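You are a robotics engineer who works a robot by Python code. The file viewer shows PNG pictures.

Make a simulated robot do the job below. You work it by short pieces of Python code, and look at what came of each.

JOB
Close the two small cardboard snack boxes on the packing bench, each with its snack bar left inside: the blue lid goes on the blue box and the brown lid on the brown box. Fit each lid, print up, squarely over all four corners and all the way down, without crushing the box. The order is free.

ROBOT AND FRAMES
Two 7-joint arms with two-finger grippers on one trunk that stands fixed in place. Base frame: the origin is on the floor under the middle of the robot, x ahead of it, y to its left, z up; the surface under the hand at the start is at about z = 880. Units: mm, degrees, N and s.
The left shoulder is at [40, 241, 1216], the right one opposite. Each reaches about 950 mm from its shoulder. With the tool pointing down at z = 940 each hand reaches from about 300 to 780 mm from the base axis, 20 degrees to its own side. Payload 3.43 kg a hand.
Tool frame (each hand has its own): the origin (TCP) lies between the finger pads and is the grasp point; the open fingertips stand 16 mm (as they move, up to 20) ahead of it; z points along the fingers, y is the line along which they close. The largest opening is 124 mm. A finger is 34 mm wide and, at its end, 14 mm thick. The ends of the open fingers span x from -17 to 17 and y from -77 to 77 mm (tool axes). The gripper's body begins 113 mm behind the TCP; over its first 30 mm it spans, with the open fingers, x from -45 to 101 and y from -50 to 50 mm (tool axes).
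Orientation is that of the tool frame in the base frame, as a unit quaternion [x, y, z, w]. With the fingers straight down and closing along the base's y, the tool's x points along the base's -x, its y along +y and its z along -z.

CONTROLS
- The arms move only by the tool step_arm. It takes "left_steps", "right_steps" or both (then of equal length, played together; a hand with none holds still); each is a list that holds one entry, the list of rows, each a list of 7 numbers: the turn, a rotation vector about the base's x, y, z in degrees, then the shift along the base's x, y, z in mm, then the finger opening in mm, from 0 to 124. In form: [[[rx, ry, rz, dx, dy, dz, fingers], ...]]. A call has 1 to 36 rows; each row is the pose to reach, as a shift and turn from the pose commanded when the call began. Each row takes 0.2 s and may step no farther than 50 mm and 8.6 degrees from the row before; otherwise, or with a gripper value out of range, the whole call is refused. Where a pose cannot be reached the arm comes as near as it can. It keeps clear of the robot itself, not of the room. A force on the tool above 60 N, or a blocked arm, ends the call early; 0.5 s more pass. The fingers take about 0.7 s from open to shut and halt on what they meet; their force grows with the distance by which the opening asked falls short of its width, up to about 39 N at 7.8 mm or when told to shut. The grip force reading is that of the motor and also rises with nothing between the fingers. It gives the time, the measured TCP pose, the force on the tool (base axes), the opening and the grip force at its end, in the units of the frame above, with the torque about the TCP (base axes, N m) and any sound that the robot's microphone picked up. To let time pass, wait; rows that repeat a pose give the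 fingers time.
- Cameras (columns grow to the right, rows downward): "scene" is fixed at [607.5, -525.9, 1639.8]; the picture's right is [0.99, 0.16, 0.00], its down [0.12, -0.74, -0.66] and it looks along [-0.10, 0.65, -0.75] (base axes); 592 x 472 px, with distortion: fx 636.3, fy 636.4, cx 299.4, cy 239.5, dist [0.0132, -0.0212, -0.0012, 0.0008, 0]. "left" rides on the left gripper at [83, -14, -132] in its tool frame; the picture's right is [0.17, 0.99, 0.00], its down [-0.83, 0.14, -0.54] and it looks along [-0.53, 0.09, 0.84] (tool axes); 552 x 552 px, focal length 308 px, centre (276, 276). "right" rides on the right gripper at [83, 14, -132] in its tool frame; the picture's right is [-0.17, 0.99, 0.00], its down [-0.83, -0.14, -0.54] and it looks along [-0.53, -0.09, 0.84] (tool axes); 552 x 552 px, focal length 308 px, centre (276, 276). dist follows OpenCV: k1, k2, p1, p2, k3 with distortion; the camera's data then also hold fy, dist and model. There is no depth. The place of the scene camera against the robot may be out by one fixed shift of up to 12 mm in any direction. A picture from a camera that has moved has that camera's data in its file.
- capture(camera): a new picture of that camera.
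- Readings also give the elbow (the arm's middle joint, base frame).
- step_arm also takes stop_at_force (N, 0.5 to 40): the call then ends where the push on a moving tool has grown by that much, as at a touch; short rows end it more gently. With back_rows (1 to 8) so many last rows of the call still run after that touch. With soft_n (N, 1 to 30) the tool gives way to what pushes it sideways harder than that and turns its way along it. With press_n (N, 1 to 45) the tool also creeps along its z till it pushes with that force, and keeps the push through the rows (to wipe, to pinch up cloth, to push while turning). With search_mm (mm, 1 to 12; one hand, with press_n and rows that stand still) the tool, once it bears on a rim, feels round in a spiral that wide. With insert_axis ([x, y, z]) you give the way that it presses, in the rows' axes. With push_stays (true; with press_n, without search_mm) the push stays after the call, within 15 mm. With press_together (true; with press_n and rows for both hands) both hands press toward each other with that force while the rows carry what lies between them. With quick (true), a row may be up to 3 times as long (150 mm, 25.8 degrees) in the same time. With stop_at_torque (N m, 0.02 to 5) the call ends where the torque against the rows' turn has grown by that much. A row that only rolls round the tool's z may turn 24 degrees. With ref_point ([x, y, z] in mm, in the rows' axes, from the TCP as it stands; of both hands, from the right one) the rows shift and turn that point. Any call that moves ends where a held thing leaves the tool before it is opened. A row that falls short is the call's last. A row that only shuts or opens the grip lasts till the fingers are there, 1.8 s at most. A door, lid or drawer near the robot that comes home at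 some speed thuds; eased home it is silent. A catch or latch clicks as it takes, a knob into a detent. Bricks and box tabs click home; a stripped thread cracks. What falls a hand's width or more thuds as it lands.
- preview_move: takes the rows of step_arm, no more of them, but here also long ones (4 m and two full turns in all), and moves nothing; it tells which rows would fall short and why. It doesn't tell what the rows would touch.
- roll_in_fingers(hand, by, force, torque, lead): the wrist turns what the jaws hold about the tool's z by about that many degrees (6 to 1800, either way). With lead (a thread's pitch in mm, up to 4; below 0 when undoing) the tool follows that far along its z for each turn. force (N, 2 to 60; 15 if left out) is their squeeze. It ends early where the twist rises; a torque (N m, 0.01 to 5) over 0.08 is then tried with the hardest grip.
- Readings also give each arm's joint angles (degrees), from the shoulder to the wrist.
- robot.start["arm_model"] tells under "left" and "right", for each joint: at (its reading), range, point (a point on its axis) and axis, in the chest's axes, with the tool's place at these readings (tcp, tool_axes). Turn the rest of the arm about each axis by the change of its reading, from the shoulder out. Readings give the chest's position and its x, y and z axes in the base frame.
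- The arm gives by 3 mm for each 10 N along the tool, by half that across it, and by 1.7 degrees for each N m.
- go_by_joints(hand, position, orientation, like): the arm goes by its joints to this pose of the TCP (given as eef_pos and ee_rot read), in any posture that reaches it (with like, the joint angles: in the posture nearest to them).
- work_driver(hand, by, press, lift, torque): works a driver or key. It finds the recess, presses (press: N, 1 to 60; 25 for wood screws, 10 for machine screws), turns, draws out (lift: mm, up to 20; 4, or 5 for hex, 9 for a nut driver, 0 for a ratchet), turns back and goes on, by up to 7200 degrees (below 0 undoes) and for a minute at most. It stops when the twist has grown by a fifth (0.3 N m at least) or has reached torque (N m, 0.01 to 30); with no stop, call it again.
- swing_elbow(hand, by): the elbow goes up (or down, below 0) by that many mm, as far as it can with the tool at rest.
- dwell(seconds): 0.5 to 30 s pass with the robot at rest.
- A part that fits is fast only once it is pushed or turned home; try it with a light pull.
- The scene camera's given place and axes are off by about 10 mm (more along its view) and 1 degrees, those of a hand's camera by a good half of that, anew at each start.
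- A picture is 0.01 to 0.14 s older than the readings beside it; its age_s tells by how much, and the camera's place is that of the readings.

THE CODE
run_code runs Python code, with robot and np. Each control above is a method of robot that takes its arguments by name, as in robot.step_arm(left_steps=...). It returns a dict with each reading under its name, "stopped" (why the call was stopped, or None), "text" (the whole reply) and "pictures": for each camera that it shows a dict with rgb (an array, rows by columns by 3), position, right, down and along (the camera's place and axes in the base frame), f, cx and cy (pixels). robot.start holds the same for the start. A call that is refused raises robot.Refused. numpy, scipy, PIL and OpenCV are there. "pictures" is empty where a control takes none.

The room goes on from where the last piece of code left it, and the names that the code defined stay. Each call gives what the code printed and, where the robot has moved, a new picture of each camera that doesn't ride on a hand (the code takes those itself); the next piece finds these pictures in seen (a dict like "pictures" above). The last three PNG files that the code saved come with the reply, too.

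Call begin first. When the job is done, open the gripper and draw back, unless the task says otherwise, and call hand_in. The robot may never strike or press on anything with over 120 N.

Request:
begin()

```text
The code runs in /workdir/runs/start0.
clock: 0.0
left_eef_pos: [306.7, 145.9, 1189.2]
left_ee_rot: [-0.001, 1.0, -0.001, -0.001]
left_ft_force: [0.7, 0.4, 0.4]
left_moment: [0.01, -0.05, -0.01]
left_finger_gap: 123.9
left_gripper_force: 0.2
left_joint angles: [111.7, 42.1, -70.3, 129.0, -102.9, 131.8, -133.6]
left_elbow: [308.8, 465.7, 1333.9]
right_eef_pos: [387.3, -146.7, 1146.9]
right_ee_rot: [0.0, 1.0, 0.001, 0.0]
right_ft_force: [-1.1, 0.1, -0.3]
right_moment: [0.01, -0.03, -0.02]
right_finger_gap: 124.1
right_gripper_force: 0.1
right_joint angles: [113.8, 42.6, -86.5, 120.5, -105.9, 120.6, -140.9]
right_elbow: [305.3, -468.4, 1332.7]
chest position: [-0.1, 0.7, 1215.6]
chest axes: [[1.0, 0.0, 0.0], [0.0, 1.0, 0.0], [0.0, 0.0, 1.0]]
at 0 s; pictures: scene
```

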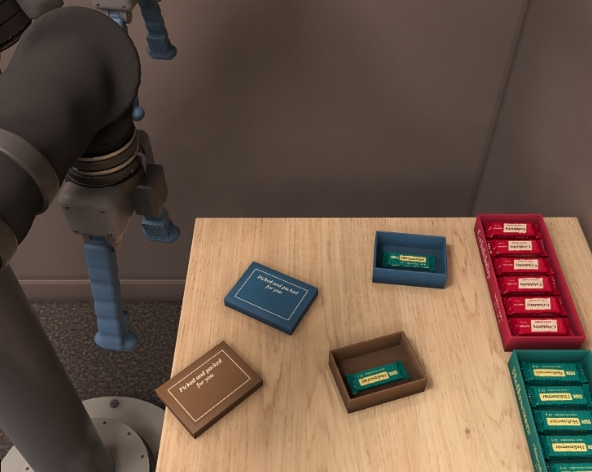

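```python
import numpy as np, cv2
from PIL import Image
print(robot.start.keys())
print({k:(v if k!='rgb' else v.shape) for k,v in robot.start['pictures']['scene'].items()})
print(robot.start['arm_model'])
def save(p,name,scale=1):
    im=Image.fromarray(p['rgb'])
    if scale!=1: im=im.resize((int(im.width*scale),int(im.height*scale)),Image.LANCZOS)
    im.save(name)
L=robot.capture(camera='left'); R=robot.capture(camera='right')
print(L.keys()); print(L['text'])
save(L['pictures']['left'],'l.png'); save(R['pictures']['right'],'r.png')
save(robot.start['pictures']['scene'],'s.png',2)
print({k:(v if k!='rgb' else v.shape) for k,v in L['pictures']['left'].items()})
```

```text
dict_keys(['stopped', 'text', 'clock', 'left_eef_pos', 'left_ee_rot', 'left_ft_force', 'left_moment', 'left_finger_gap', 'left_gripper_force', 'left_joint angles', 'left_elbow', 'right_eef_pos', 'right_ee_rot', 'right_ft_force', 'right_moment', 'right_finger_gap', 'right_gripper_force', 'right_joint angles', 'right_elbow', 'chest position', 'chest axes', 'pictures', 'arm_model'])
{'position': array([ 607.5, -525.9, 1639.8]), 'right': array([0.9873, 0.1589, 0.    ]), 'down': array([ 0.1194, -0.742 , -0.6597]), 'along': array([-0.1048,  0.6513, -0.7516]), 'f': 636.3, 'cx': 299.4, 'cy': 239.5, 'fy': 636.4, 'dist': array([ 0.0132, -0.0212, -0.0012,  0.0008,  0.    ]), 'model': 'radial', 'age_s': 0.116, 'rgb': (472, 592, 3)}
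{'left': {'at': [111.74, 42.05, -70.28, 129.0, -102.95, 131.83, -133.59], 'range': [[-66.0, 170.0], [-23.0, 147.0], [-147.0, 147.0], [2.0, 144.0], [-164.0, 164.0], [-164.0, 164.0], [-172.0, 172.0]], 'point': [[40.0, 168.3, 0.0], [40.0, 241.2, 0.0], [115.8, 314.8, 30.2], [307.0, 464.7, 117.8], [324.7, 364.6, 162.1], [307.5, 146.3, 219.1], [307.4, 146.2, 164.1]], 'axis': [[0.0, -1.0, 0.0], [-0.3704, 0.0, 0.9289], [-0.6897, -0.6698, -0.2751], [0.5587, -0.2506, -0.7906], [0.0761, 0.9647, -0.252], [0.6267, 0.5992, 0.4983], [0.001, 0.0021, 1.0]], 'slides': [False, False, False, False, False, False, False], 'tcp': [307.2, 145.8, -25.9], 'tool_axes': [[-1.0, -0.0018, 0.001], [-0.0018, 1.0, -0.0021], [-0.001, -0.0021, -1.0]]}, 'right': {'at': [113.81, 42.63, -86.45, 120.54, -105.93, 120.59, -140.94], 'range': [[-66.0, 170.0], [-23.0, 147.0], [-147.0, 147.0], [2.0, 144.0], [-164.0, 164.0], [-164.0, 164.0], [-172.0, 172.0]], 'point': [[40.0, -168.4, 0.0], [40.0, -241.3, 0.0], [114.0, -315.7, 32.6], [305.1, -466.4, 119.1], [350.6, -369.0, 146.4], [388.9, -148.0, 176.5], [388.8, -147.9, 121.5]], 'axis': [[0.0, -1.0, 0.0], [0.4037, 0.0, -0.9149], [0.6731, -0.6773, 0.297], [-0.4412, -0.0455, 0.8962], [0.169, 0.9766, 0.1328], [-0.5445, 0.6743, -0.4989], [-0.0004, 0.0016, -1.0]], 'slides': [False, False, False, False, False, False, False], 'tcp': [388.8, -147.6, -68.5], 'tool_axes': [[-1.0, 0.0021, 0.0004], [0.0021, 1.0, 0.0015], [-0.0004, 0.0016, -1.0]]}}
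dict_keys(['stopped', 'text', 'taken', 'pictures'])
taken
{'position': array([ 223.7,  131.4, 1321.4]), 'right': array([-0.1677,  0.9858, -0.0015]), 'down': array([0.8317, 0.1424, 0.5366]), 'along': array([ 0.5291,  0.0888, -0.8439]), 'f': 308.4, 'cx': 276.0, 'cy': 276.0, 'age_s': 0.032, 'rgb': (552, 552, 3)}
at 0 s; pictures: l.png, r.png, s.png
```

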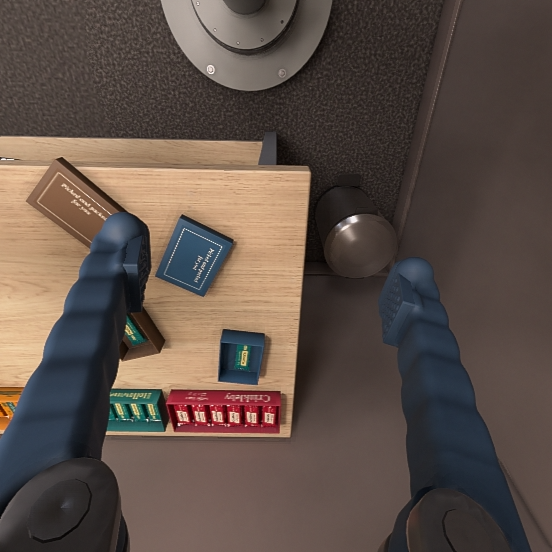

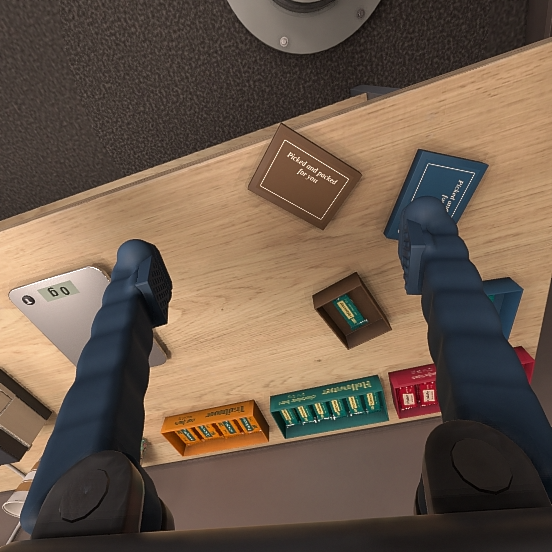

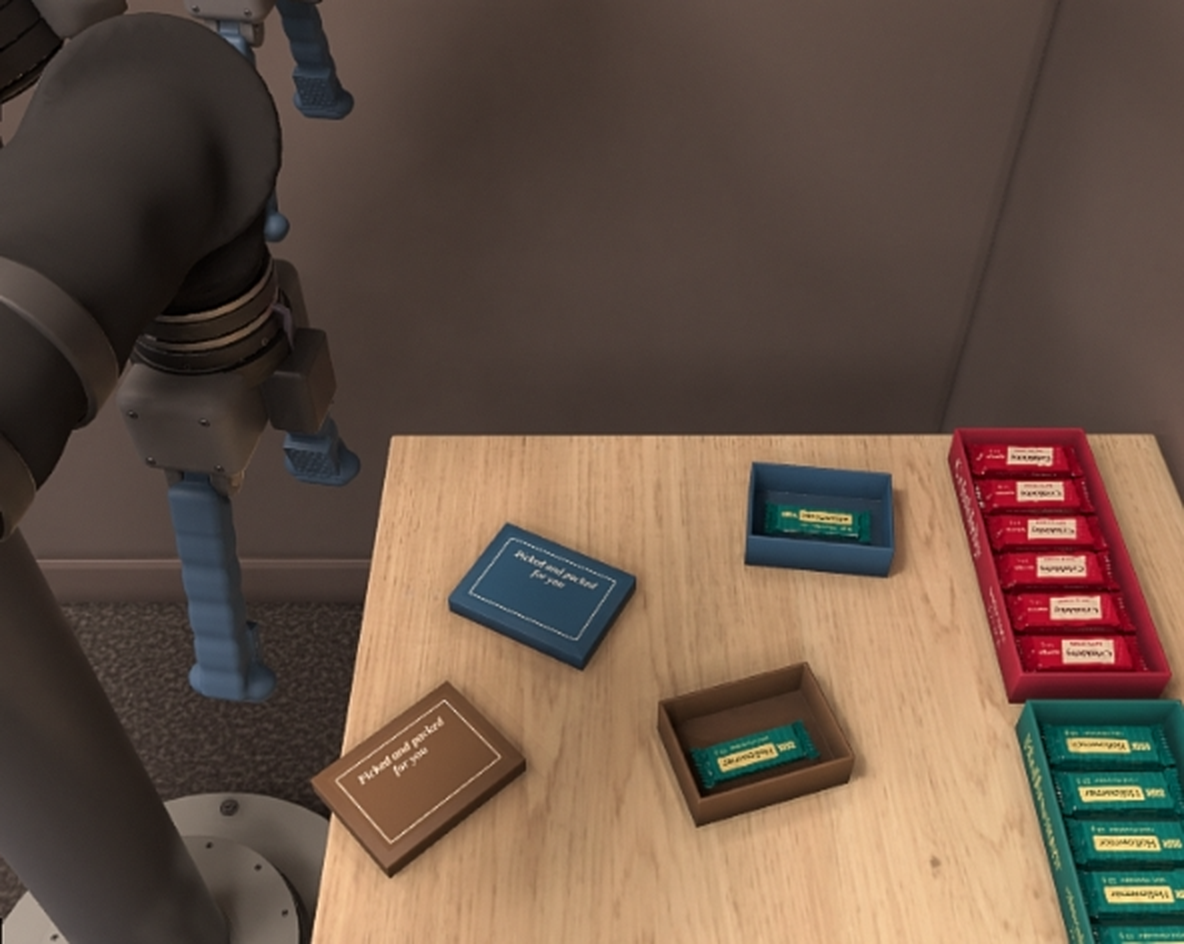

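```python
from scipy.spatial.transform import Rotation as Rot
def ray(p,u,v):
    if 'dist' in p and p.get('dist') is not None:
        K=np.array([[p['f'],0,p['cx']],[0,p.get('fy',p['f']),p['cy']],[0,0,1]])
        x,y=cv2.undistortPoints(np.array([[[u,v]]],float),K,np.array(p['dist']))[0,0]
    else:
        x=(u-p['cx'])/p['f']; y=(v-p['cy'])/p['f']
    d=np.array(p['along'])+x*np.array(p['right'])+y*np.array(p['down'])
    return d/np.linalg.norm(d)
def hit(p,u,v,z):
    d=ray(p,u,v); o=np.array(p['position']); return o+d*(z-o[2])/d[2]
def proj(p,P):
    P=np.atleast_2d(P)-np.array(p['position'])
    x=P@p['right']/(P@p['along']); y=P@p['down']/(P@p['along'])
    if 'dist' in p and p.get('dist') is not None:
        k1,k2,p1,p2,k3=p['dist']; r2=x*x+y*y; s=1+k1*r2+k2*r2**2+k3*r2**3
        x,y=x*s+2*p1*x*y+p2*(r2+2*x*x), y*s+p1*(r2+2*y*y)+2*p2*x*y
    return np.c_[p['cx']+p['f']*x, p['cy']+p.get('fy',p['f'])*y]
np.set_printoptions(precision=1,suppress=True)
S0=robot.start['pictures']['scene']; L0=L['pictures']['left']; R0=R['pictures']['right']
def show(p,pts,z,s=1):
    Q=np.array([hit(p,u/s,v/s,z) for u,v in pts]); 
    print(Q[:,:2].tolist().__len__(), 'c',Q.mean(0),'sides',np.linalg.norm(Q-np.roll(Q,-1,0),axis=1),'ang',[round(np.degrees(np.arctan2(*(Q[(i+1)%4]-Q[i])[[1,0]])),1) for i in range(4)])
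    print(Q)
print('blue lid'); show(S0,[(507,523),(636,575),(583,654),(449,599)],898,2)
print('brown lid'); show(S0,[(447,682),(525,751),(390,863),(311,783)],898,2)
print('blue box'); show(S0,[(752,462),(892,474),(893,547),(746,534)],915,2)
print('brown box'); show(S0,[(658,702),(806,662),(855,754),(697,798)],915,2)
print('R brown lid'); show(R0,[(281,123),(362,174),(323,224),(249,187)],898)
print('R brown box'); show(R0,[(312,295),(357,272),(391,329),(349,349)],915)
print('L blue lid'); show(L0,[(182,215),(234,242),(203,295),(156,275)],898)
print('L blue box'); show(L0,[(222,329),(265,334),(258,384),(218,380)],915)
```

```text
blue lid
4 c [480.9   8.7 898. ] sides [107.9  78.1 107.1  80. ] ang [np.float64(-17.8), np.float64(-110.0), np.float64(163.3), np.float64(70.6)]
[[442.8  62.4 898. ]
 [545.5  29.5 898. ]
 [518.9 -43.9 898. ]
 [416.3 -13.1 898. ]]
brown lid
4 c [ 428.9 -146.6  898. ] sides [ 76.1 110.9  78.1 111. ] ang [np.float64(-34.5), np.float64(-126.9), np.float64(145.5), np.float64(52.1)]
[[ 431.3  -81.   898. ]
 [ 494.  -124.1  898. ]
 [ 427.4 -212.8  898. ]
 [ 363.1 -168.5  898. ]]
blue box
4 c [673.2 104.5 915. ] sides [106.   71.2 106.   71.4] ang [np.float64(2.5), np.float64(-88.9), np.float64(-177.4), np.float64(91.1)]
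[[619.6 137.9 915. ]
 [725.5 142.5 915. ]
 [726.9  71.3 915. ]
 [621.   66.5 915. ]]
brown box
4 c [639.7 -92.9 915. ] sides [105.2  73.1 106.6  72.2] ang [np.float64(26.3), np.float64(-61.9), np.float64(-154.2), np.float64(116.9)]
[[ 575.8  -84.   915. ]
 [ 670.   -37.4  915. ]
 [ 704.4 -101.9  915. ]
 [ 608.5 -148.4  915. ]]
R brown lid
4 c [ 412.6 -115.5  898. ] sides [113.1  77.1 107.4  81.2] ang [np.float64(50.9), np.float64(-42.6), np.float64(-126.9), np.float64(141.7)]
[[ 346.8 -133.7  898. ]
 [ 418.2  -46.   898. ]
 [ 474.9  -98.1  898. ]
 [ 410.5 -184.1  898. ]]
R brown box
4 c [619.8 -67.8 915. ] sides [ 71.8 125.7  74.7 129.2] ang [np.float64(113.6), np.float64(23.3), np.float64(-63.7), np.float64(-158.0)]
[[ 575.4 -125.2  915. ]
 [ 546.7  -59.4  915. ]
 [ 662.1   -9.7  915. ]
 [ 695.2  -76.7  915. ]]
L blue lid
4 c [479.1  42.8 898. ] sides [ 84.  116.   81.8 118.4] ang [np.float64(68.7), np.float64(-21.4), np.float64(-109.6), np.float64(159.7)]
[[409.1  24.5 898. ]
 [439.5 102.7 898. ]
 [547.6  60.5 898. ]
 [520.1 -16.5 898. ]]
L blue box
4 c [670.7 139.5 915. ] sides [ 76.1 136.2  80.1 136.5] ang [np.float64(90.8), np.float64(2.6), np.float64(-88.9), np.float64(-179.0)]
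[[603.   99.3 915. ]
 [602.  175.4 915. ]
 [738.1 181.7 915. ]
 [739.5 101.6 915. ]]
at 0 s; pictures: none, as the robot has not moved
```

```python
import pickle
ST={'r':robot.start}
RD=np.diag([-1.,1,-1])
def Rz(a): return Rot.from_euler('z',a,degrees=True).as_matrix()
def Ry(a): return Rot.from_euler('y',a,degrees=True).as_matrix()
def Rx(a): return Rot.from_euler('x',a,degrees=True).as_matrix()
def ori(yaw,pitch=0,roll=0): return Rz(yaw)@Ry(pitch)@Rx(roll)@RD
def pose(h):
    r=ST['r']; return np.array(r[h+'_eef_pos'],float),Rot.from_quat(r[h+'_ee_rot']).as_matrix()
FING={'left':124.,'right':124.}
def rows_to(h,P,Rm=None,f=None,step=35,astep=7,hold=0):
    p0,R0_=pose(h)
    if Rm is None: Rm=R0_
    if f is None: f=FING[h]
    d=np.array(P,float)-p0; rv=Rot.from_matrix(Rm@R0_.T).as_rotvec(degrees=True)
    n=int(max(1,np.ceil(np.linalg.norm(d)/step),np.ceil(np.linalg.norm(rv)/astep)))
    rows=[list(map(float,list(rv*(i/n))+list(d*(i/n))+[f])) for i in range(1,n+1)]
    return rows+[rows[-1]]*hold
def rep(h):
    r=ST['r']; p,Rm=pose(h)
    e=Rot.from_matrix(Rm@RD.T).as_euler('ZYX',degrees=True)
    print(h,'p',np.round(p,1),'ypr',np.round(e,2).tolist(),'F',r[h+'_ft_force'],'M',r[h+'_moment'],'gap',r[h+'_finger_gap'],'gf',r[h+'_gripper_force'],'stopped',r['stopped'],'t',r['clock'])
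def step(h,rows,**kw):
    r=robot.step_arm(**{h+'_steps':[rows]},**kw); ST['r']=r; FING[h]=rows[-1][6]; return r
def goto(h,P,Rm=None,f=None,step_=35,astep=7,hold=0,quiet=False,**kw):
    rows=rows_to(h,P,Rm,f,step_,astep,hold)
    r=step(h,rows,**kw)
    if not quiet: rep(h)
    return r
def prev(h,P,Rm=None):
    rows=rows_to(h,P,Rm); r=robot.preview_move(**{h+'_steps':[rows]}); print(r['text'])
VIEWS=[]
def snap(h,name=None,scale=1,tag=''):
    c=robot.capture(camera=h)['pictures'][h]; c=dict(c)
    if h!='scene':
        c['tp'],c['tR']=pose(h); c['gap']=ST['r'][h+'_finger_gap']
    c['hand']=h; c['tag']=tag
    VIEWS.append(c)
    if name: save(c,name,scale)
    return c
prev('right',[450,-120,1020],ori(50))
prev('right',[630,-70,1020],ori(25))
prev('right',[630,-70,920],ori(25))
prev('left',[480,40,900],ori(-20))
prev('left',[670,130,920],ori(2))
r=goto('right',[420,-120,1020],ori(30),hold=1)
print(r['text']); print(r['pictures'].keys())
c=snap('right','r.png',2)
print(ST['r']['right_eef_pos'],ST['r']['right_ee_rot'],repr(c['position'].tolist()),c['right'].tolist())
```

```text
right hand would fall short: row 7, 8 (row 7: joint 7 at its end (1 is at the shoulder); short by 10.0 mm and 4.0 degrees; another posture of the arm reaches the last pose)
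right hand would fall short: row 8, 9 (row 8: joint 7 at its end (1 is at the shoulder); short by 22.0 mm and 3.0 degrees; another posture of the arm reaches the last pose)
right hand would fall short: row 9, 10 (row 9: joint 7 at its end (1 is at the shoulder); short by 3.0 mm and 0.0 degrees; another posture of the arm reaches the last pose)
every row is in reach
every row is in reach
right p [ 421.8 -120.  1020.2] ypr [30.13, 0.28, -0.16] F [0.0, -0.5, 0.0] M [0.02, 0.0, -0.03] gap 124.1 gf 0.0 stopped None t 1.8
clock: 1.8
left_eef_pos: [306.8, 145.9, 1189.2]
left_ee_rot: [-0.001, 1.0, -0.001, -0.001]
left_ft_force: [-0.1, 0.2, 0.5]
left_moment: [-0.03, 0.0, -0.02]
left_finger_gap: 123.9
left_gripper_force: 0.0
left_joint angles: [111.8, 42.0, -70.3, 129.0, -102.9, 131.8, -133.6]
left_elbow: [308.8, 465.7, 1333.9]
right_eef_pos: [421.8, -120.0, 1020.2]
right_ee_rot: [-0.26, 0.966, -0.002, -0.002]
right_ft_force: [0.0, -0.5, 0.0]
right_moment: [0.02, 0.0, -0.03]
right_finger_gap: 124.1
right_gripper_force: 0.0
right_joint angles: [102.4, 38.1, -95.9, 120.1, -113.8, 105.3, -162.2]
right_elbow: [339.9, -444.8, 1280.4]
right joints allow a turn about the tool's z of: [360.0, -10.0]
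chest position: [-0.1, 0.7, 1215.6]
chest axes: [[1.0, 0.0, 0.0], [0.0, 1.0, 0.0], [0.0, 0.0, 1.0]]
dict_keys([])
[421.8, -120.0, 1020.2] [-0.26, 0.966, -0.002, -0.002] [343.4, -149.4, 1152.8] [-0.3494, 0.937, -0.004]
at 2 s; pictures: scene, r.png
```

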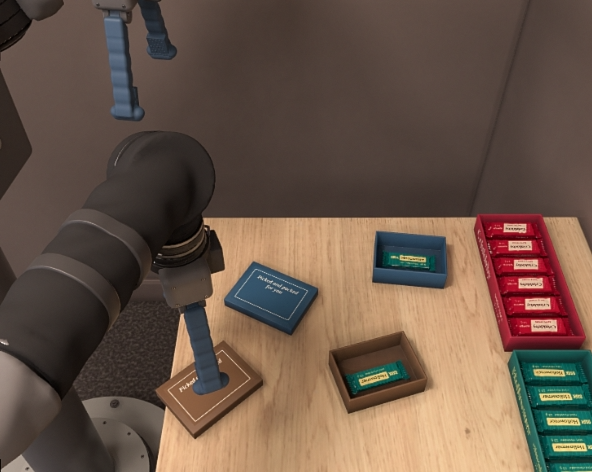

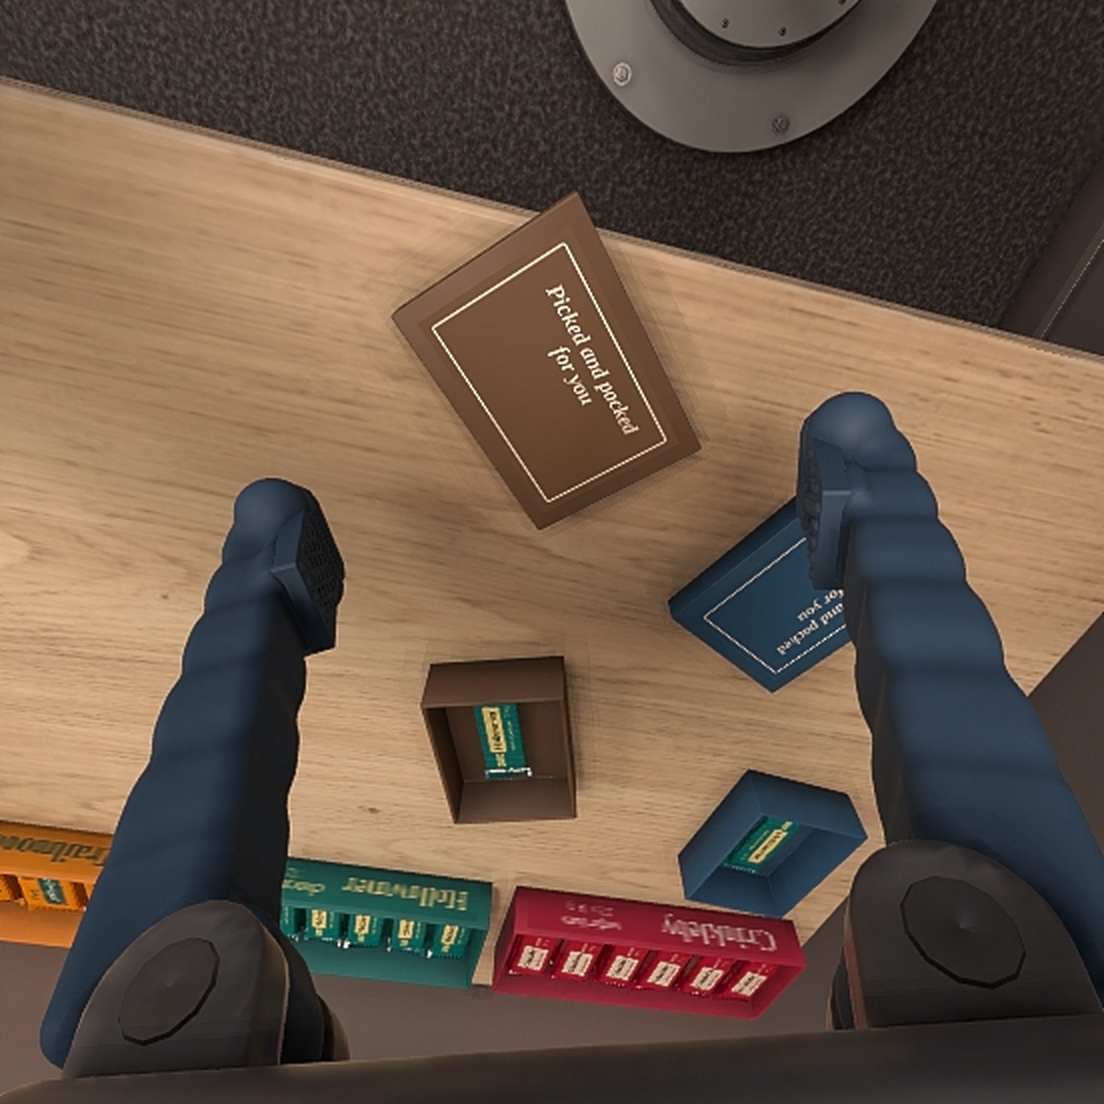

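```python
for P,o in [([500,-120,1020],ori(10)),([560,-100,1030],ori(-15,10)),([520,-200,1040],ori(0,0,12))]:
    goto('right',P,o,hold=2); snap('right')
goto('right',[420,-380,1100],ori(-10),hold=1)
prev('left',[415,-120,900],ori(52))
prev('left',[630,-70,920],ori(26))
prev('left',[630,-70,1020],ori(26))
prev('left',[670,130,1020],ori(2))
```

```text
right p [ 500.7 -120.6 1021.2] ypr [9.4, -0.13, 0.22] F [-0.1, -0.9, -0.5] M [0.0, -0.04, 0.01] gap 124.1 gf 0.1 stopped None t 2.8
right p [ 558.7  -98.6 1028.7] ypr [-14.78, 10.16, -0.16] F [-0.7, 0.8, 0.6] M [-0.01, 0.0, 0.01] gap 124.1 gf 0.1 stopped None t 4.4
right p [ 519.7 -200.6 1040.3] ypr [0.18, -0.48, 12.17] F [-0.3, 0.0, 1.0] M [-0.02, -0.04, 0.0] gap 124.1 gf 0.0 stopped None t 5.6
right p [ 420.3 -379.3 1100.2] ypr [-10.21, 0.12, 0.1] F [-0.3, 0.2, 0.9] M [0.03, 0.03, 0.04] gap 124.1 gf 0.1 stopped None t 7.5
every row is in reach
every row is in reach
every row is in reach
every row is in reach
at 7 s; pictures: scene
```

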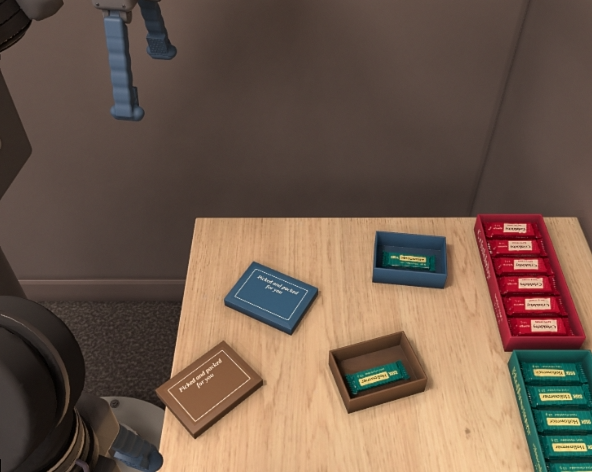

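```python
poses=[([480,40,1060],ori(0)),([480,40,975],ori(-20)),([560,90,1010],ori(-30,10)),([660,130,985],ori(2)),([690,120,990],ori(20,20)),
([600,20,1040],ori(50,10)),([630,-70,985],ori(26)),([650,-50,1000],ori(0,20)),([520,-60,1030],ori(70)),([415,-120,975],ori(52)),([450,-80,1020],ori(10,15,-10))]
idx=[]
for P,o in poses:
    rows=rows_to('left',P,o); t=robot.preview_move(left_steps=[rows])['text']
    if 'every row' not in t: print('skip',P,t); continue
    goto('left',P,o,hold=3); c=snap('left'); idx.append(len(VIEWS)-1)
def mosaic(ids,name,cols=3):
    ims=[VIEWS[i]['rgb'] for i in ids]
    while len(ims)%cols: ims.append(np.zeros_like(ims[0]))
    Image.fromarray(np.vstack([np.hstack(ims[i:i+cols]) for i in range(0,len(ims),cols)])).save(name)
print(idx)
mosaic(idx[:6],'m1.png'); mosaic(idx[6:],'m2.png')
```

```text
left p [ 480.2   40.1 1059.8] ypr [0.11, 0.23, 0.11] F [-0.1, -0.9, 0.4] M [-0.01, 0.0, 0.02] gap 123.9 gf 0.0 stopped None t 9.6
left p [479.4  39.  976.5] ypr [-19.92, -0.32, 0.17] F [-1.0, -0.3, 0.2] M [-0.01, 0.06, 0.01] gap 123.9 gf 0.0 stopped None t 10.8
skip [560, 90, 1010] left hand would fall short: row 2, 3 (row 2: joint 7 at its end (1 is at the shoulder); short by 6.0 mm and 1.0 degrees; another posture of the arm reaches the last pose)
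left p [659.9 131.3 984. ] ypr [1.72, 0.23, -0.23] F [-0.6, 1.0, 0.3] M [0.02, -0.01, -0.02] gap 123.9 gf 0.0 stopped None t 12.7
skip [690, 120, 990] left hand would fall short: row 2, 3, 4 (row 2: joint 7 at its end (1 is at the shoulder); short by 7.0 mm and 5.0 degrees; no clear posture reaches the last pose from here; it does with the tool turned by [10.0, -28.0, 0.0] degrees about the base axes)
left p [ 600.7   19.9 1039.3] ypr [49.99, 9.65, -0.06] F [0.4, 0.4, -0.3] M [-0.03, -0.03, 0.02] gap 123.9 gf 0.1 stopped None t 15.0
left p [630.  -70.4 985.6] ypr [25.88, 0.09, 0.14] F [-0.6, -0.3, 0.4] M [0.05, -0.01, -0.04] gap 123.9 gf 0.0 stopped None t 16.5
skip [650, -50, 1000] left hand would fall short: row 3, 4, 5 (row 3: joint 7 at its end (1 is at the shoulder); short by 6.0 mm and 6.0 degrees; no clear posture reaches the last pose from here; it does with the tool turned by [0.0, -30.0, 0.0] degrees about the base axes)
left p [ 521.8  -60.7 1030. ] ypr [70.05, 0.13, -0.19] F [0.7, -0.5, -1.0] M [-0.02, -0.02, 0.02] gap 123.9 gf 0.0 stopped None t 18.6
left p [ 413.3 -117.3  975.3] ypr [52.21, -0.31, 0.1] F [0.4, -0.3, 0.2] M [-0.01, -0.01, 0.02] gap 123.9 gf 0.0 stopped None t 20.1
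left p [ 449.7  -81.4 1019.7] ypr [9.83, 15.1, -9.97] F [-0.1, -0.1, -0.7] M [0.0, 0.01, -0.02] gap 123.9 gf 0.1 stopped None t 22.2
[4, 5, 6, 7, 8, 9, 10, 11]
at 22 s; pictures: scene, m1.png, m2.png
```

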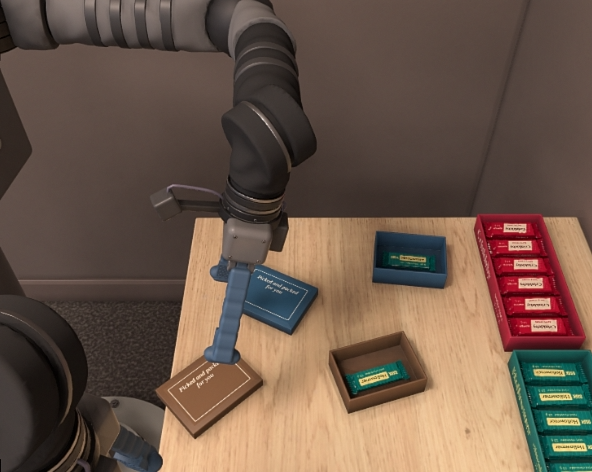

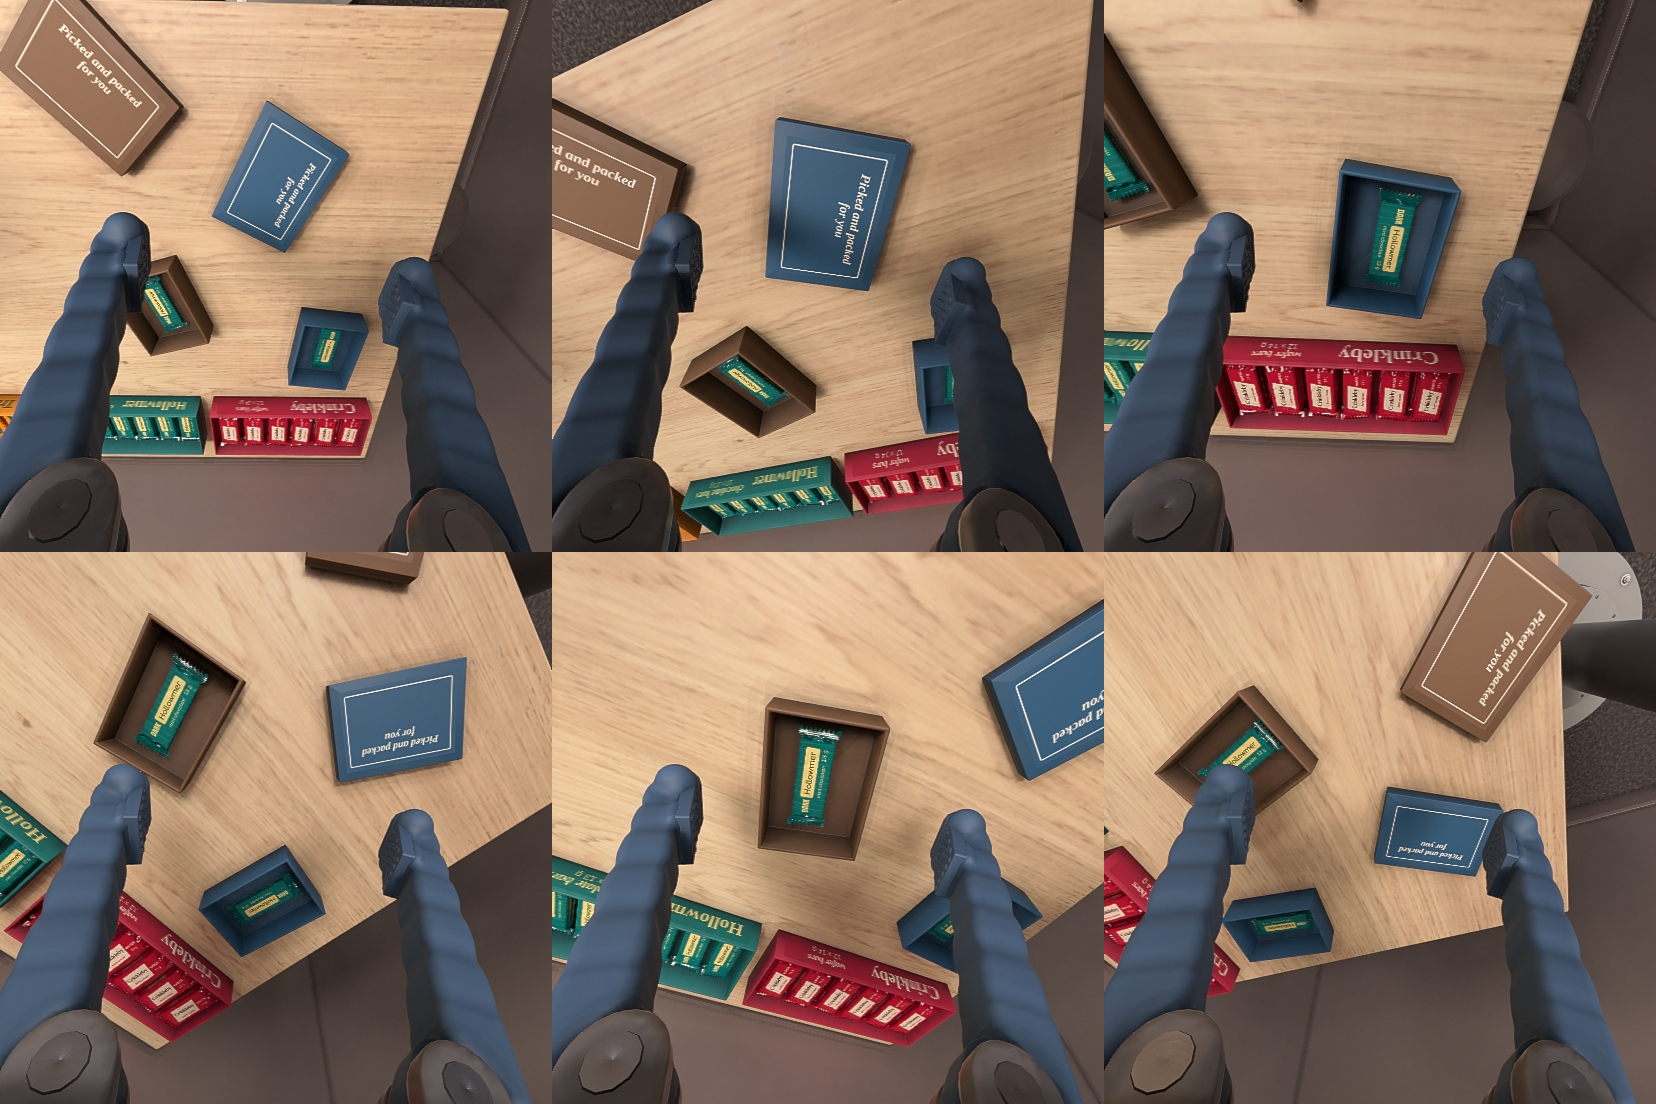

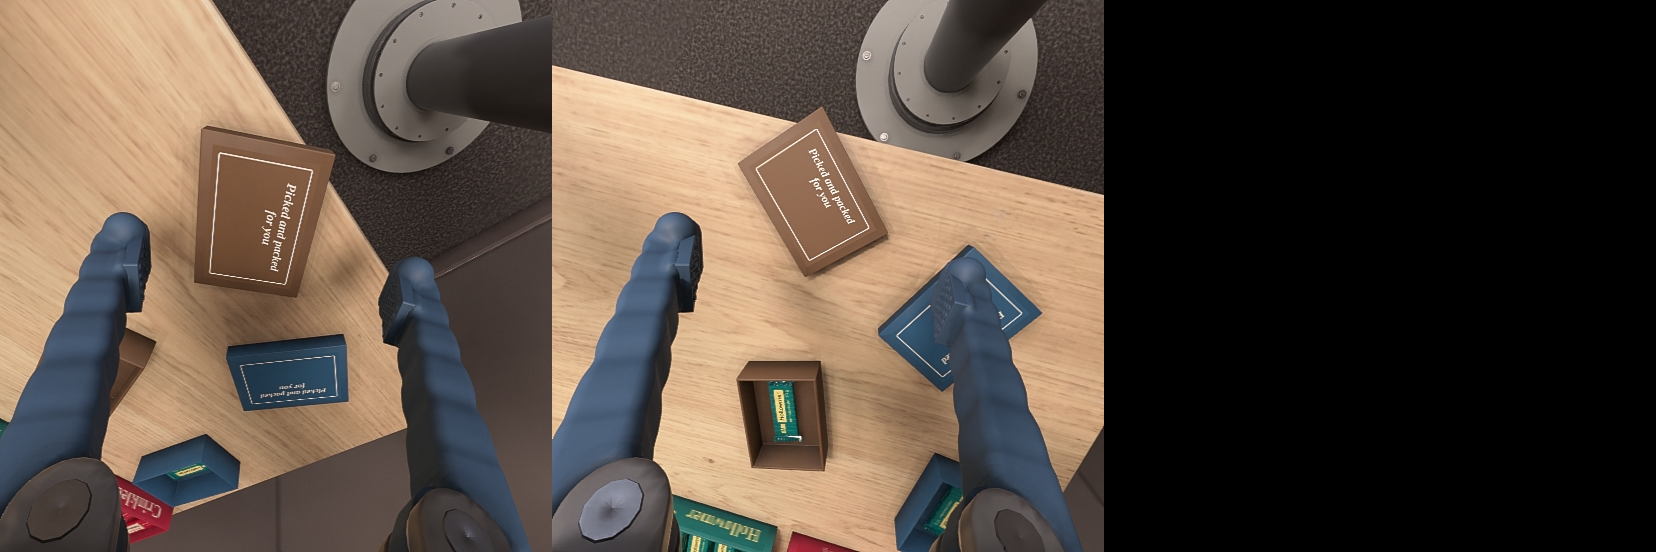

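```python
from scipy.optimize import least_squares
def camR(c):
    M=np.c_[c['right'],c['down'],c['along']].astype(float); U,_,Vt=np.linalg.svd(M); return U@Vt
def ortho(c,z,x0=300,x1=900,y0=-350,y1=250,res=0.6,cam=None):
    xs=np.arange(x0,x1,res); ys=np.arange(y1,y0,-res); X,Y=np.meshgrid(xs,ys)
    P=np.c_[X.ravel(),Y.ravel(),np.full(X.size,z)]
    cc=cam or c
    uv=proj(cc,P); dep=(P-cc['position'])@cc['along']; uv[dep<10]=-100
    mx=uv[:,0].reshape(X.shape).astype(np.float32); my=uv[:,1].reshape(X.shape).astype(np.float32)
    return cv2.remap(c['rgb'],mx,my,cv2.INTER_CUBIC),mx,my
def fmask(h):
    m=np.full((552,552),255,np.uint8)
    if h=='left':
        cv2.fillPoly(m,[np.array([(100,205),(145,205),(160,260),(150,320),(135,340),(115,455),(140,552),(0,552),(0,470),(20,390),(70,270)])],0)
        cv2.fillPoly(m,[np.array([(395,250),(440,250),(470,350),(535,552),(375,552),(400,480),(392,360),(372,340),(372,290)])],0)
    else:
        cv2.fillPoly(m,[np.array([(115,232),(155,232),(180,280),(175,330),(155,350),(150,470),(180,520),(552,495),(552,552),(0,552),(15,500),(70,350)])],0)
        cv2.fillPoly(m,[np.array([(400,190),(450,190),(490,280),(552,440),(552,552),(405,552),(415,430),(415,310),(393,290),(393,220)])],0)
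    return m
sift=cv2.SIFT_create(contrastThreshold=0.012,edgeThreshold=14)
def feats(c):
    im,mx,my=ortho(c,888)
    m=cv2.remap(fmask(c['hand']),mx,my,cv2.INTER_NEAREST); m=cv2.erode(m,np.ones((9,9),np.uint8))
    g=cv2.cvtColor(im,cv2.COLOR_RGB2GRAY)
    k,d=sift.detectAndCompute(g,m)
    xy=np.array([p.pt for p in k],np.float32)
    uv=np.c_[cv2.remap(mx,xy[:,:1],xy[:,1:],cv2.INTER_LINEAR).ravel(),cv2.remap(my,xy[:,:1],xy[:,1:],cv2.INTER_LINEAR).ravel()]
    return dict(xy=xy*0.6,uv=uv,d=d)
FE={i:feats(VIEWS[i]) for i in range(len(VIEWS))}
bf=cv2.BFMatcher()
MATCH=[]
for i in FE:
  row=[]
  for j in FE:
    if j<=i: continue
    a,b=FE[i],FE[j]
    mask=(np.linalg.norm(a['xy'][:,None]-b['xy'][None],axis=2)<40).astype(np.uint8)
    ms=bf.knnMatch(a['d'],b['d'],k=2,mask=mask)
    g=[m[0] for m in ms if len(m)==2 and m[0].distance<0.65*m[1].distance and m[0].distance<220]
    row.append(len(g))
    for m in g: MATCH.append((i,j,*a['uv'][m.queryIdx],*b['uv'][m.trainIdx]))
  print(i,len(FE[i]['uv']),row)
MATCH=np.array(MATCH)
```

```text
0 6869 [383, 216, 332, 384, 272, 60, 292, 121, 241, 249, 563]
1 4645 [421, 481, 290, 249, 63, 243, 209, 245, 162, 368]
2 6486 [802, 285, 194, 88, 333, 420, 275, 134, 360]
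3 6511 [306, 257, 83, 279, 288, 315, 212, 376]
4 5740 [682, 141, 667, 229, 454, 307, 574]
5 4858 [148, 396, 147, 266, 219, 382]
6 2841 [286, 131, 120, 55, 105]
7 5036 [406, 451, 249, 453]
8 4215 [311, 112, 177]
9 4650 [274, 539]
10 3893 [260]
11 8386 []
at 22 s; pictures: none, as the robot has not moved
```

```python
def rays_c(uv,f,k1=0,cx=276,cy=276):
    x=(uv[:,0]-cx)/f; y=(uv[:,1]-cy)/f; r2=x*x+y*y; s=1/(1+k1*r2)
    d=np.c_[x*s,y*s,np.ones(len(x))]; return d/np.linalg.norm(d,axis=1)[:,None]
NV=len(VIEWS)
CR=np.array([camR(c) for c in VIEWS]); CP=np.array([c['position'] for c in VIEWS]); HH=np.array([c['hand']=='right' for c in VIEWS]).astype(int)
F0=np.array([L0['f'],R0['f']]); print(F0)
def cams(x):
    H=x[:20].reshape(2,10); D=x[20:].reshape(-1,6)
    Rh=Rot.from_rotvec(H[:,3:6],degrees=True).as_matrix()
    Rs=Rot.from_rotvec(D[:,3:],degrees=True).as_matrix()@CR@Rh[HH]
    Ps=CP+np.einsum('nij,nj->ni',CR,H[HH,:3])+D[:,:3]
    return Rs,Ps,H
def tri(x,M):
    Rs,Ps,H=cams(x); i=M[:,0].astype(int); j=M[:,1].astype(int)
    def rr(i,uv):
        h=HH[i]; return np.einsum('nij,nj->ni',Rs[i],rays_c(uv,F0[h]+H[h,6],H[h,7],276+H[h,8],276+H[h,9]))
    a=rr(i,M[:,2:4]); b=rr(j,M[:,4:6]); w=Ps[j]-Ps[i]
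    n=np.cross(a,b); nn=np.linalg.norm(n,axis=1)
    s=np.einsum('ni,ni->n',np.cross(w,b),n)/nn**2; t=np.einsum('ni,ni->n',np.cross(w,a),n)/nn**2
    e=np.einsum('ni,ni->n',w,n)/nn/np.sqrt(s*s+t*t)*308
    return e,(Ps[i]+a*s[:,None]+Ps[j]+b*t[:,None])/2,np.degrees(np.arcsin(np.clip(nn,0,1)))
def res(x,M,sp=0.15,sr=0.04):
    e,_,_=tri(x,M); H=x[:20].reshape(2,10); D=x[20:].reshape(-1,6)
    return np.r_[e/1.0,(H/np.array([6,6,6,1,1,1,3,.02,1,1])).ravel(),(D/np.array([sp]*3+[sr]*3)).ravel()]
x=np.zeros(20+6*NV)
M=MATCH
for it,th in enumerate([30,3,1.0]):
    e,P,ang=tri(x,MATCH); M=MATCH[(np.abs(e)<th)&(ang>6)]
    s=least_squares(res,x,args=(M,),loss='soft_l1' if it<2 else 'linear',f_scale=1.0); x=s.x
    e,P,ang=tri(x,M); print(len(M),np.median(np.abs(e)),e.std())
np.set_printoptions(precision=3,suppress=True)
print(x[:20].reshape(2,10)); print(x[20:].reshape(-1,6))
cov=np.linalg.inv(s.jac.T@s.jac); print(np.sqrt(np.diag(cov))[:20].reshape(2,10))
h,b=np.histogram(P[:,2],np.arange(865,935,1.)); print(list(zip(b.astype(int).tolist(),h.tolist())))
XB=x.copy()
```

```text
[308.4 308.4]
18758 0.3369677900731515 3.5150992125519327
17067 0.11793318421880304 0.6142453711993825
16089 0.11084410597730236 0.2404553306525669
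[[ 1.846  0.816  1.053  0.427 -0.024 -0.036  0.615 -0.    -0.555 -0.226]
 [-2.931  6.671 -2.576 -0.58   0.344 -0.57   2.132  0.    -0.324  0.841]]
[[-0.274 -0.082 -0.338 -0.017  0.069  0.081]
 [-0.11  -0.018  0.719 -0.005 -0.082 -0.015]
 [ 0.059 -0.335 -0.211 -0.061  0.035 -0.088]
 [ 0.213  0.271 -0.137  0.051 -0.014  0.031]
 [ 0.344  0.188 -0.018  0.046 -0.048 -0.055]
 [-0.284  0.092 -0.277 -0.022  0.065  0.063]
 [-0.031 -0.292  0.22  -0.088 -0.012 -0.016]
 [-0.036  0.095  0.575  0.051 -0.018 -0.008]
 [-0.011  0.109 -0.218 -0.014 -0.006  0.012]
 [-0.063  0.074 -0.239 -0.003  0.086 -0.016]
 [ 0.094 -0.195 -0.278 -0.052  0.029 -0.022]
 [ 0.099  0.093  0.203  0.025 -0.027  0.04 ]]
[[0.212 0.339 0.683 0.052 0.037 0.037 0.48  0.001 0.176 0.287]
 [0.276 0.382 0.978 0.09  0.048 0.041 0.775 0.001 0.255 0.5  ]]
[(865, 2), (866, 5), (867, 1), (868, 3), (869, 1), (870, 9), (871, 3), (872, 9), (873, 8), (874, 9), (875, 7), (876, 14), (877, 19), (878, 29), (879, 63), (880, 171), (881, 526), (882, 2179), (883, 6544), (884, 2094), (885, 516), (886, 176), (887, 86), (888, 45), (889, 35), (890, 17), (891, 37), (892, 36), (893, 153), (894, 414), (895, 126), (896, 52), (897, 42), (898, 84), (899, 1087), (900, 747), (901, 102), (902, 47), (903, 34), (904, 32), (905, 29), (906, 23), (907, 19), (908, 12), (909, 23), (910, 83), (911, 68), (912, 19), (913, 13), (914, 21), (915, 20), (916, 28), (917, 17), (918, 16), (919, 11), (920, 7), (921, 2), (922, 5), (923, 2), (924, 2), (925, 4), (926, 3), (927, 2), (928, 0), (929, 2), (930, 0), (931, 0), (932, 2), (933, 2)]
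at 22 s; pictures: none, as the robot has not moved
```

```python
def res2(x,M,sp=0.25,sr=0.05):
    e,_,_=tri(x,M); H=x[:20].reshape(2,10); D=x[20:].reshape(-1,6)
    return np.r_[e/1.0,(H/np.array([6,6,6,1,1,1,.1,.001,.1,.1])).ravel(),(D/np.array([sp]*3+[sr]*3)).ravel()]
s=least_squares(res2,XB,args=(M,)); XC=s.x
e,P,ang=tri(XC,M); print(e.std()); print(XC[:20].reshape(2,10)); print(XC[20:].reshape(-1,6))
tb=P[np.abs(P[:,2]-883.5)<3]; A=np.c_[np.ones(len(tb)),tb[:,0]-550,tb[:,1]]; print(np.linalg.lstsq(A,tb[:,2],rcond=None)[0]*[1,1000,1000])
def crop(c,box,sc):
    return Image.fromarray(c['rgb']).crop(box).resize(((box[2]-box[0])*sc,(box[3]-box[1])*sc),Image.BICUBIC)
def grid(ims,name,cols=2):
    w=max(i.width for i in ims); h=max(i.height for i in ims); rows=-(-len(ims)//cols)
    G=Image.new('RGB',(w*cols,h*rows))
    for k,i in enumerate(ims): G.paste(i,((k%cols)*w,(k//cols)*h))
    G.save(name)
grid([crop(VIEWS[6],(200,140,380,330),4),crop(VIEWS[8],(185,130,365,320),4),crop(VIEWS[5],(195,110,375,300),4),crop(VIEWS[10],(175,115,355,305),4)],'z.png')
```

```text
0.23681930862995185
[[ 2.114  0.908  1.387  0.42  -0.003 -0.038  0.045 -0.    -0.129 -0.054]
 [-2.756  6.648 -0.52  -0.418  0.345 -0.563  0.038  0.    -0.04  -0.027]]
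[[-0.402 -0.129 -0.446 -0.011  0.058  0.099]
 [-0.057 -0.028  0.982 -0.006 -0.052 -0.011]
 [ 0.029 -0.497 -0.218 -0.038  0.017 -0.093]
 [ 0.289  0.452 -0.247  0.019 -0.015  0.008]
 [ 0.468  0.299  0.075  0.045 -0.027 -0.055]
 [-0.445  0.16  -0.368 -0.033  0.048  0.069]
 [ 0.001 -0.412  0.438 -0.057 -0.014 -0.019]
 [-0.101  0.197  0.671  0.041 -0.037 -0.022]
 [-0.047  0.07  -0.286 -0.021 -0.025 -0.008]
 [-0.062  0.109 -0.303 -0.004  0.089 -0.014]
 [ 0.133 -0.344 -0.426 -0.048  0.035  0.009]
 [ 0.195  0.124  0.128  0.019 -0.008  0.04 ]]
[883.43   -0.909  -0.335]
at 22 s; pictures: z.png
```

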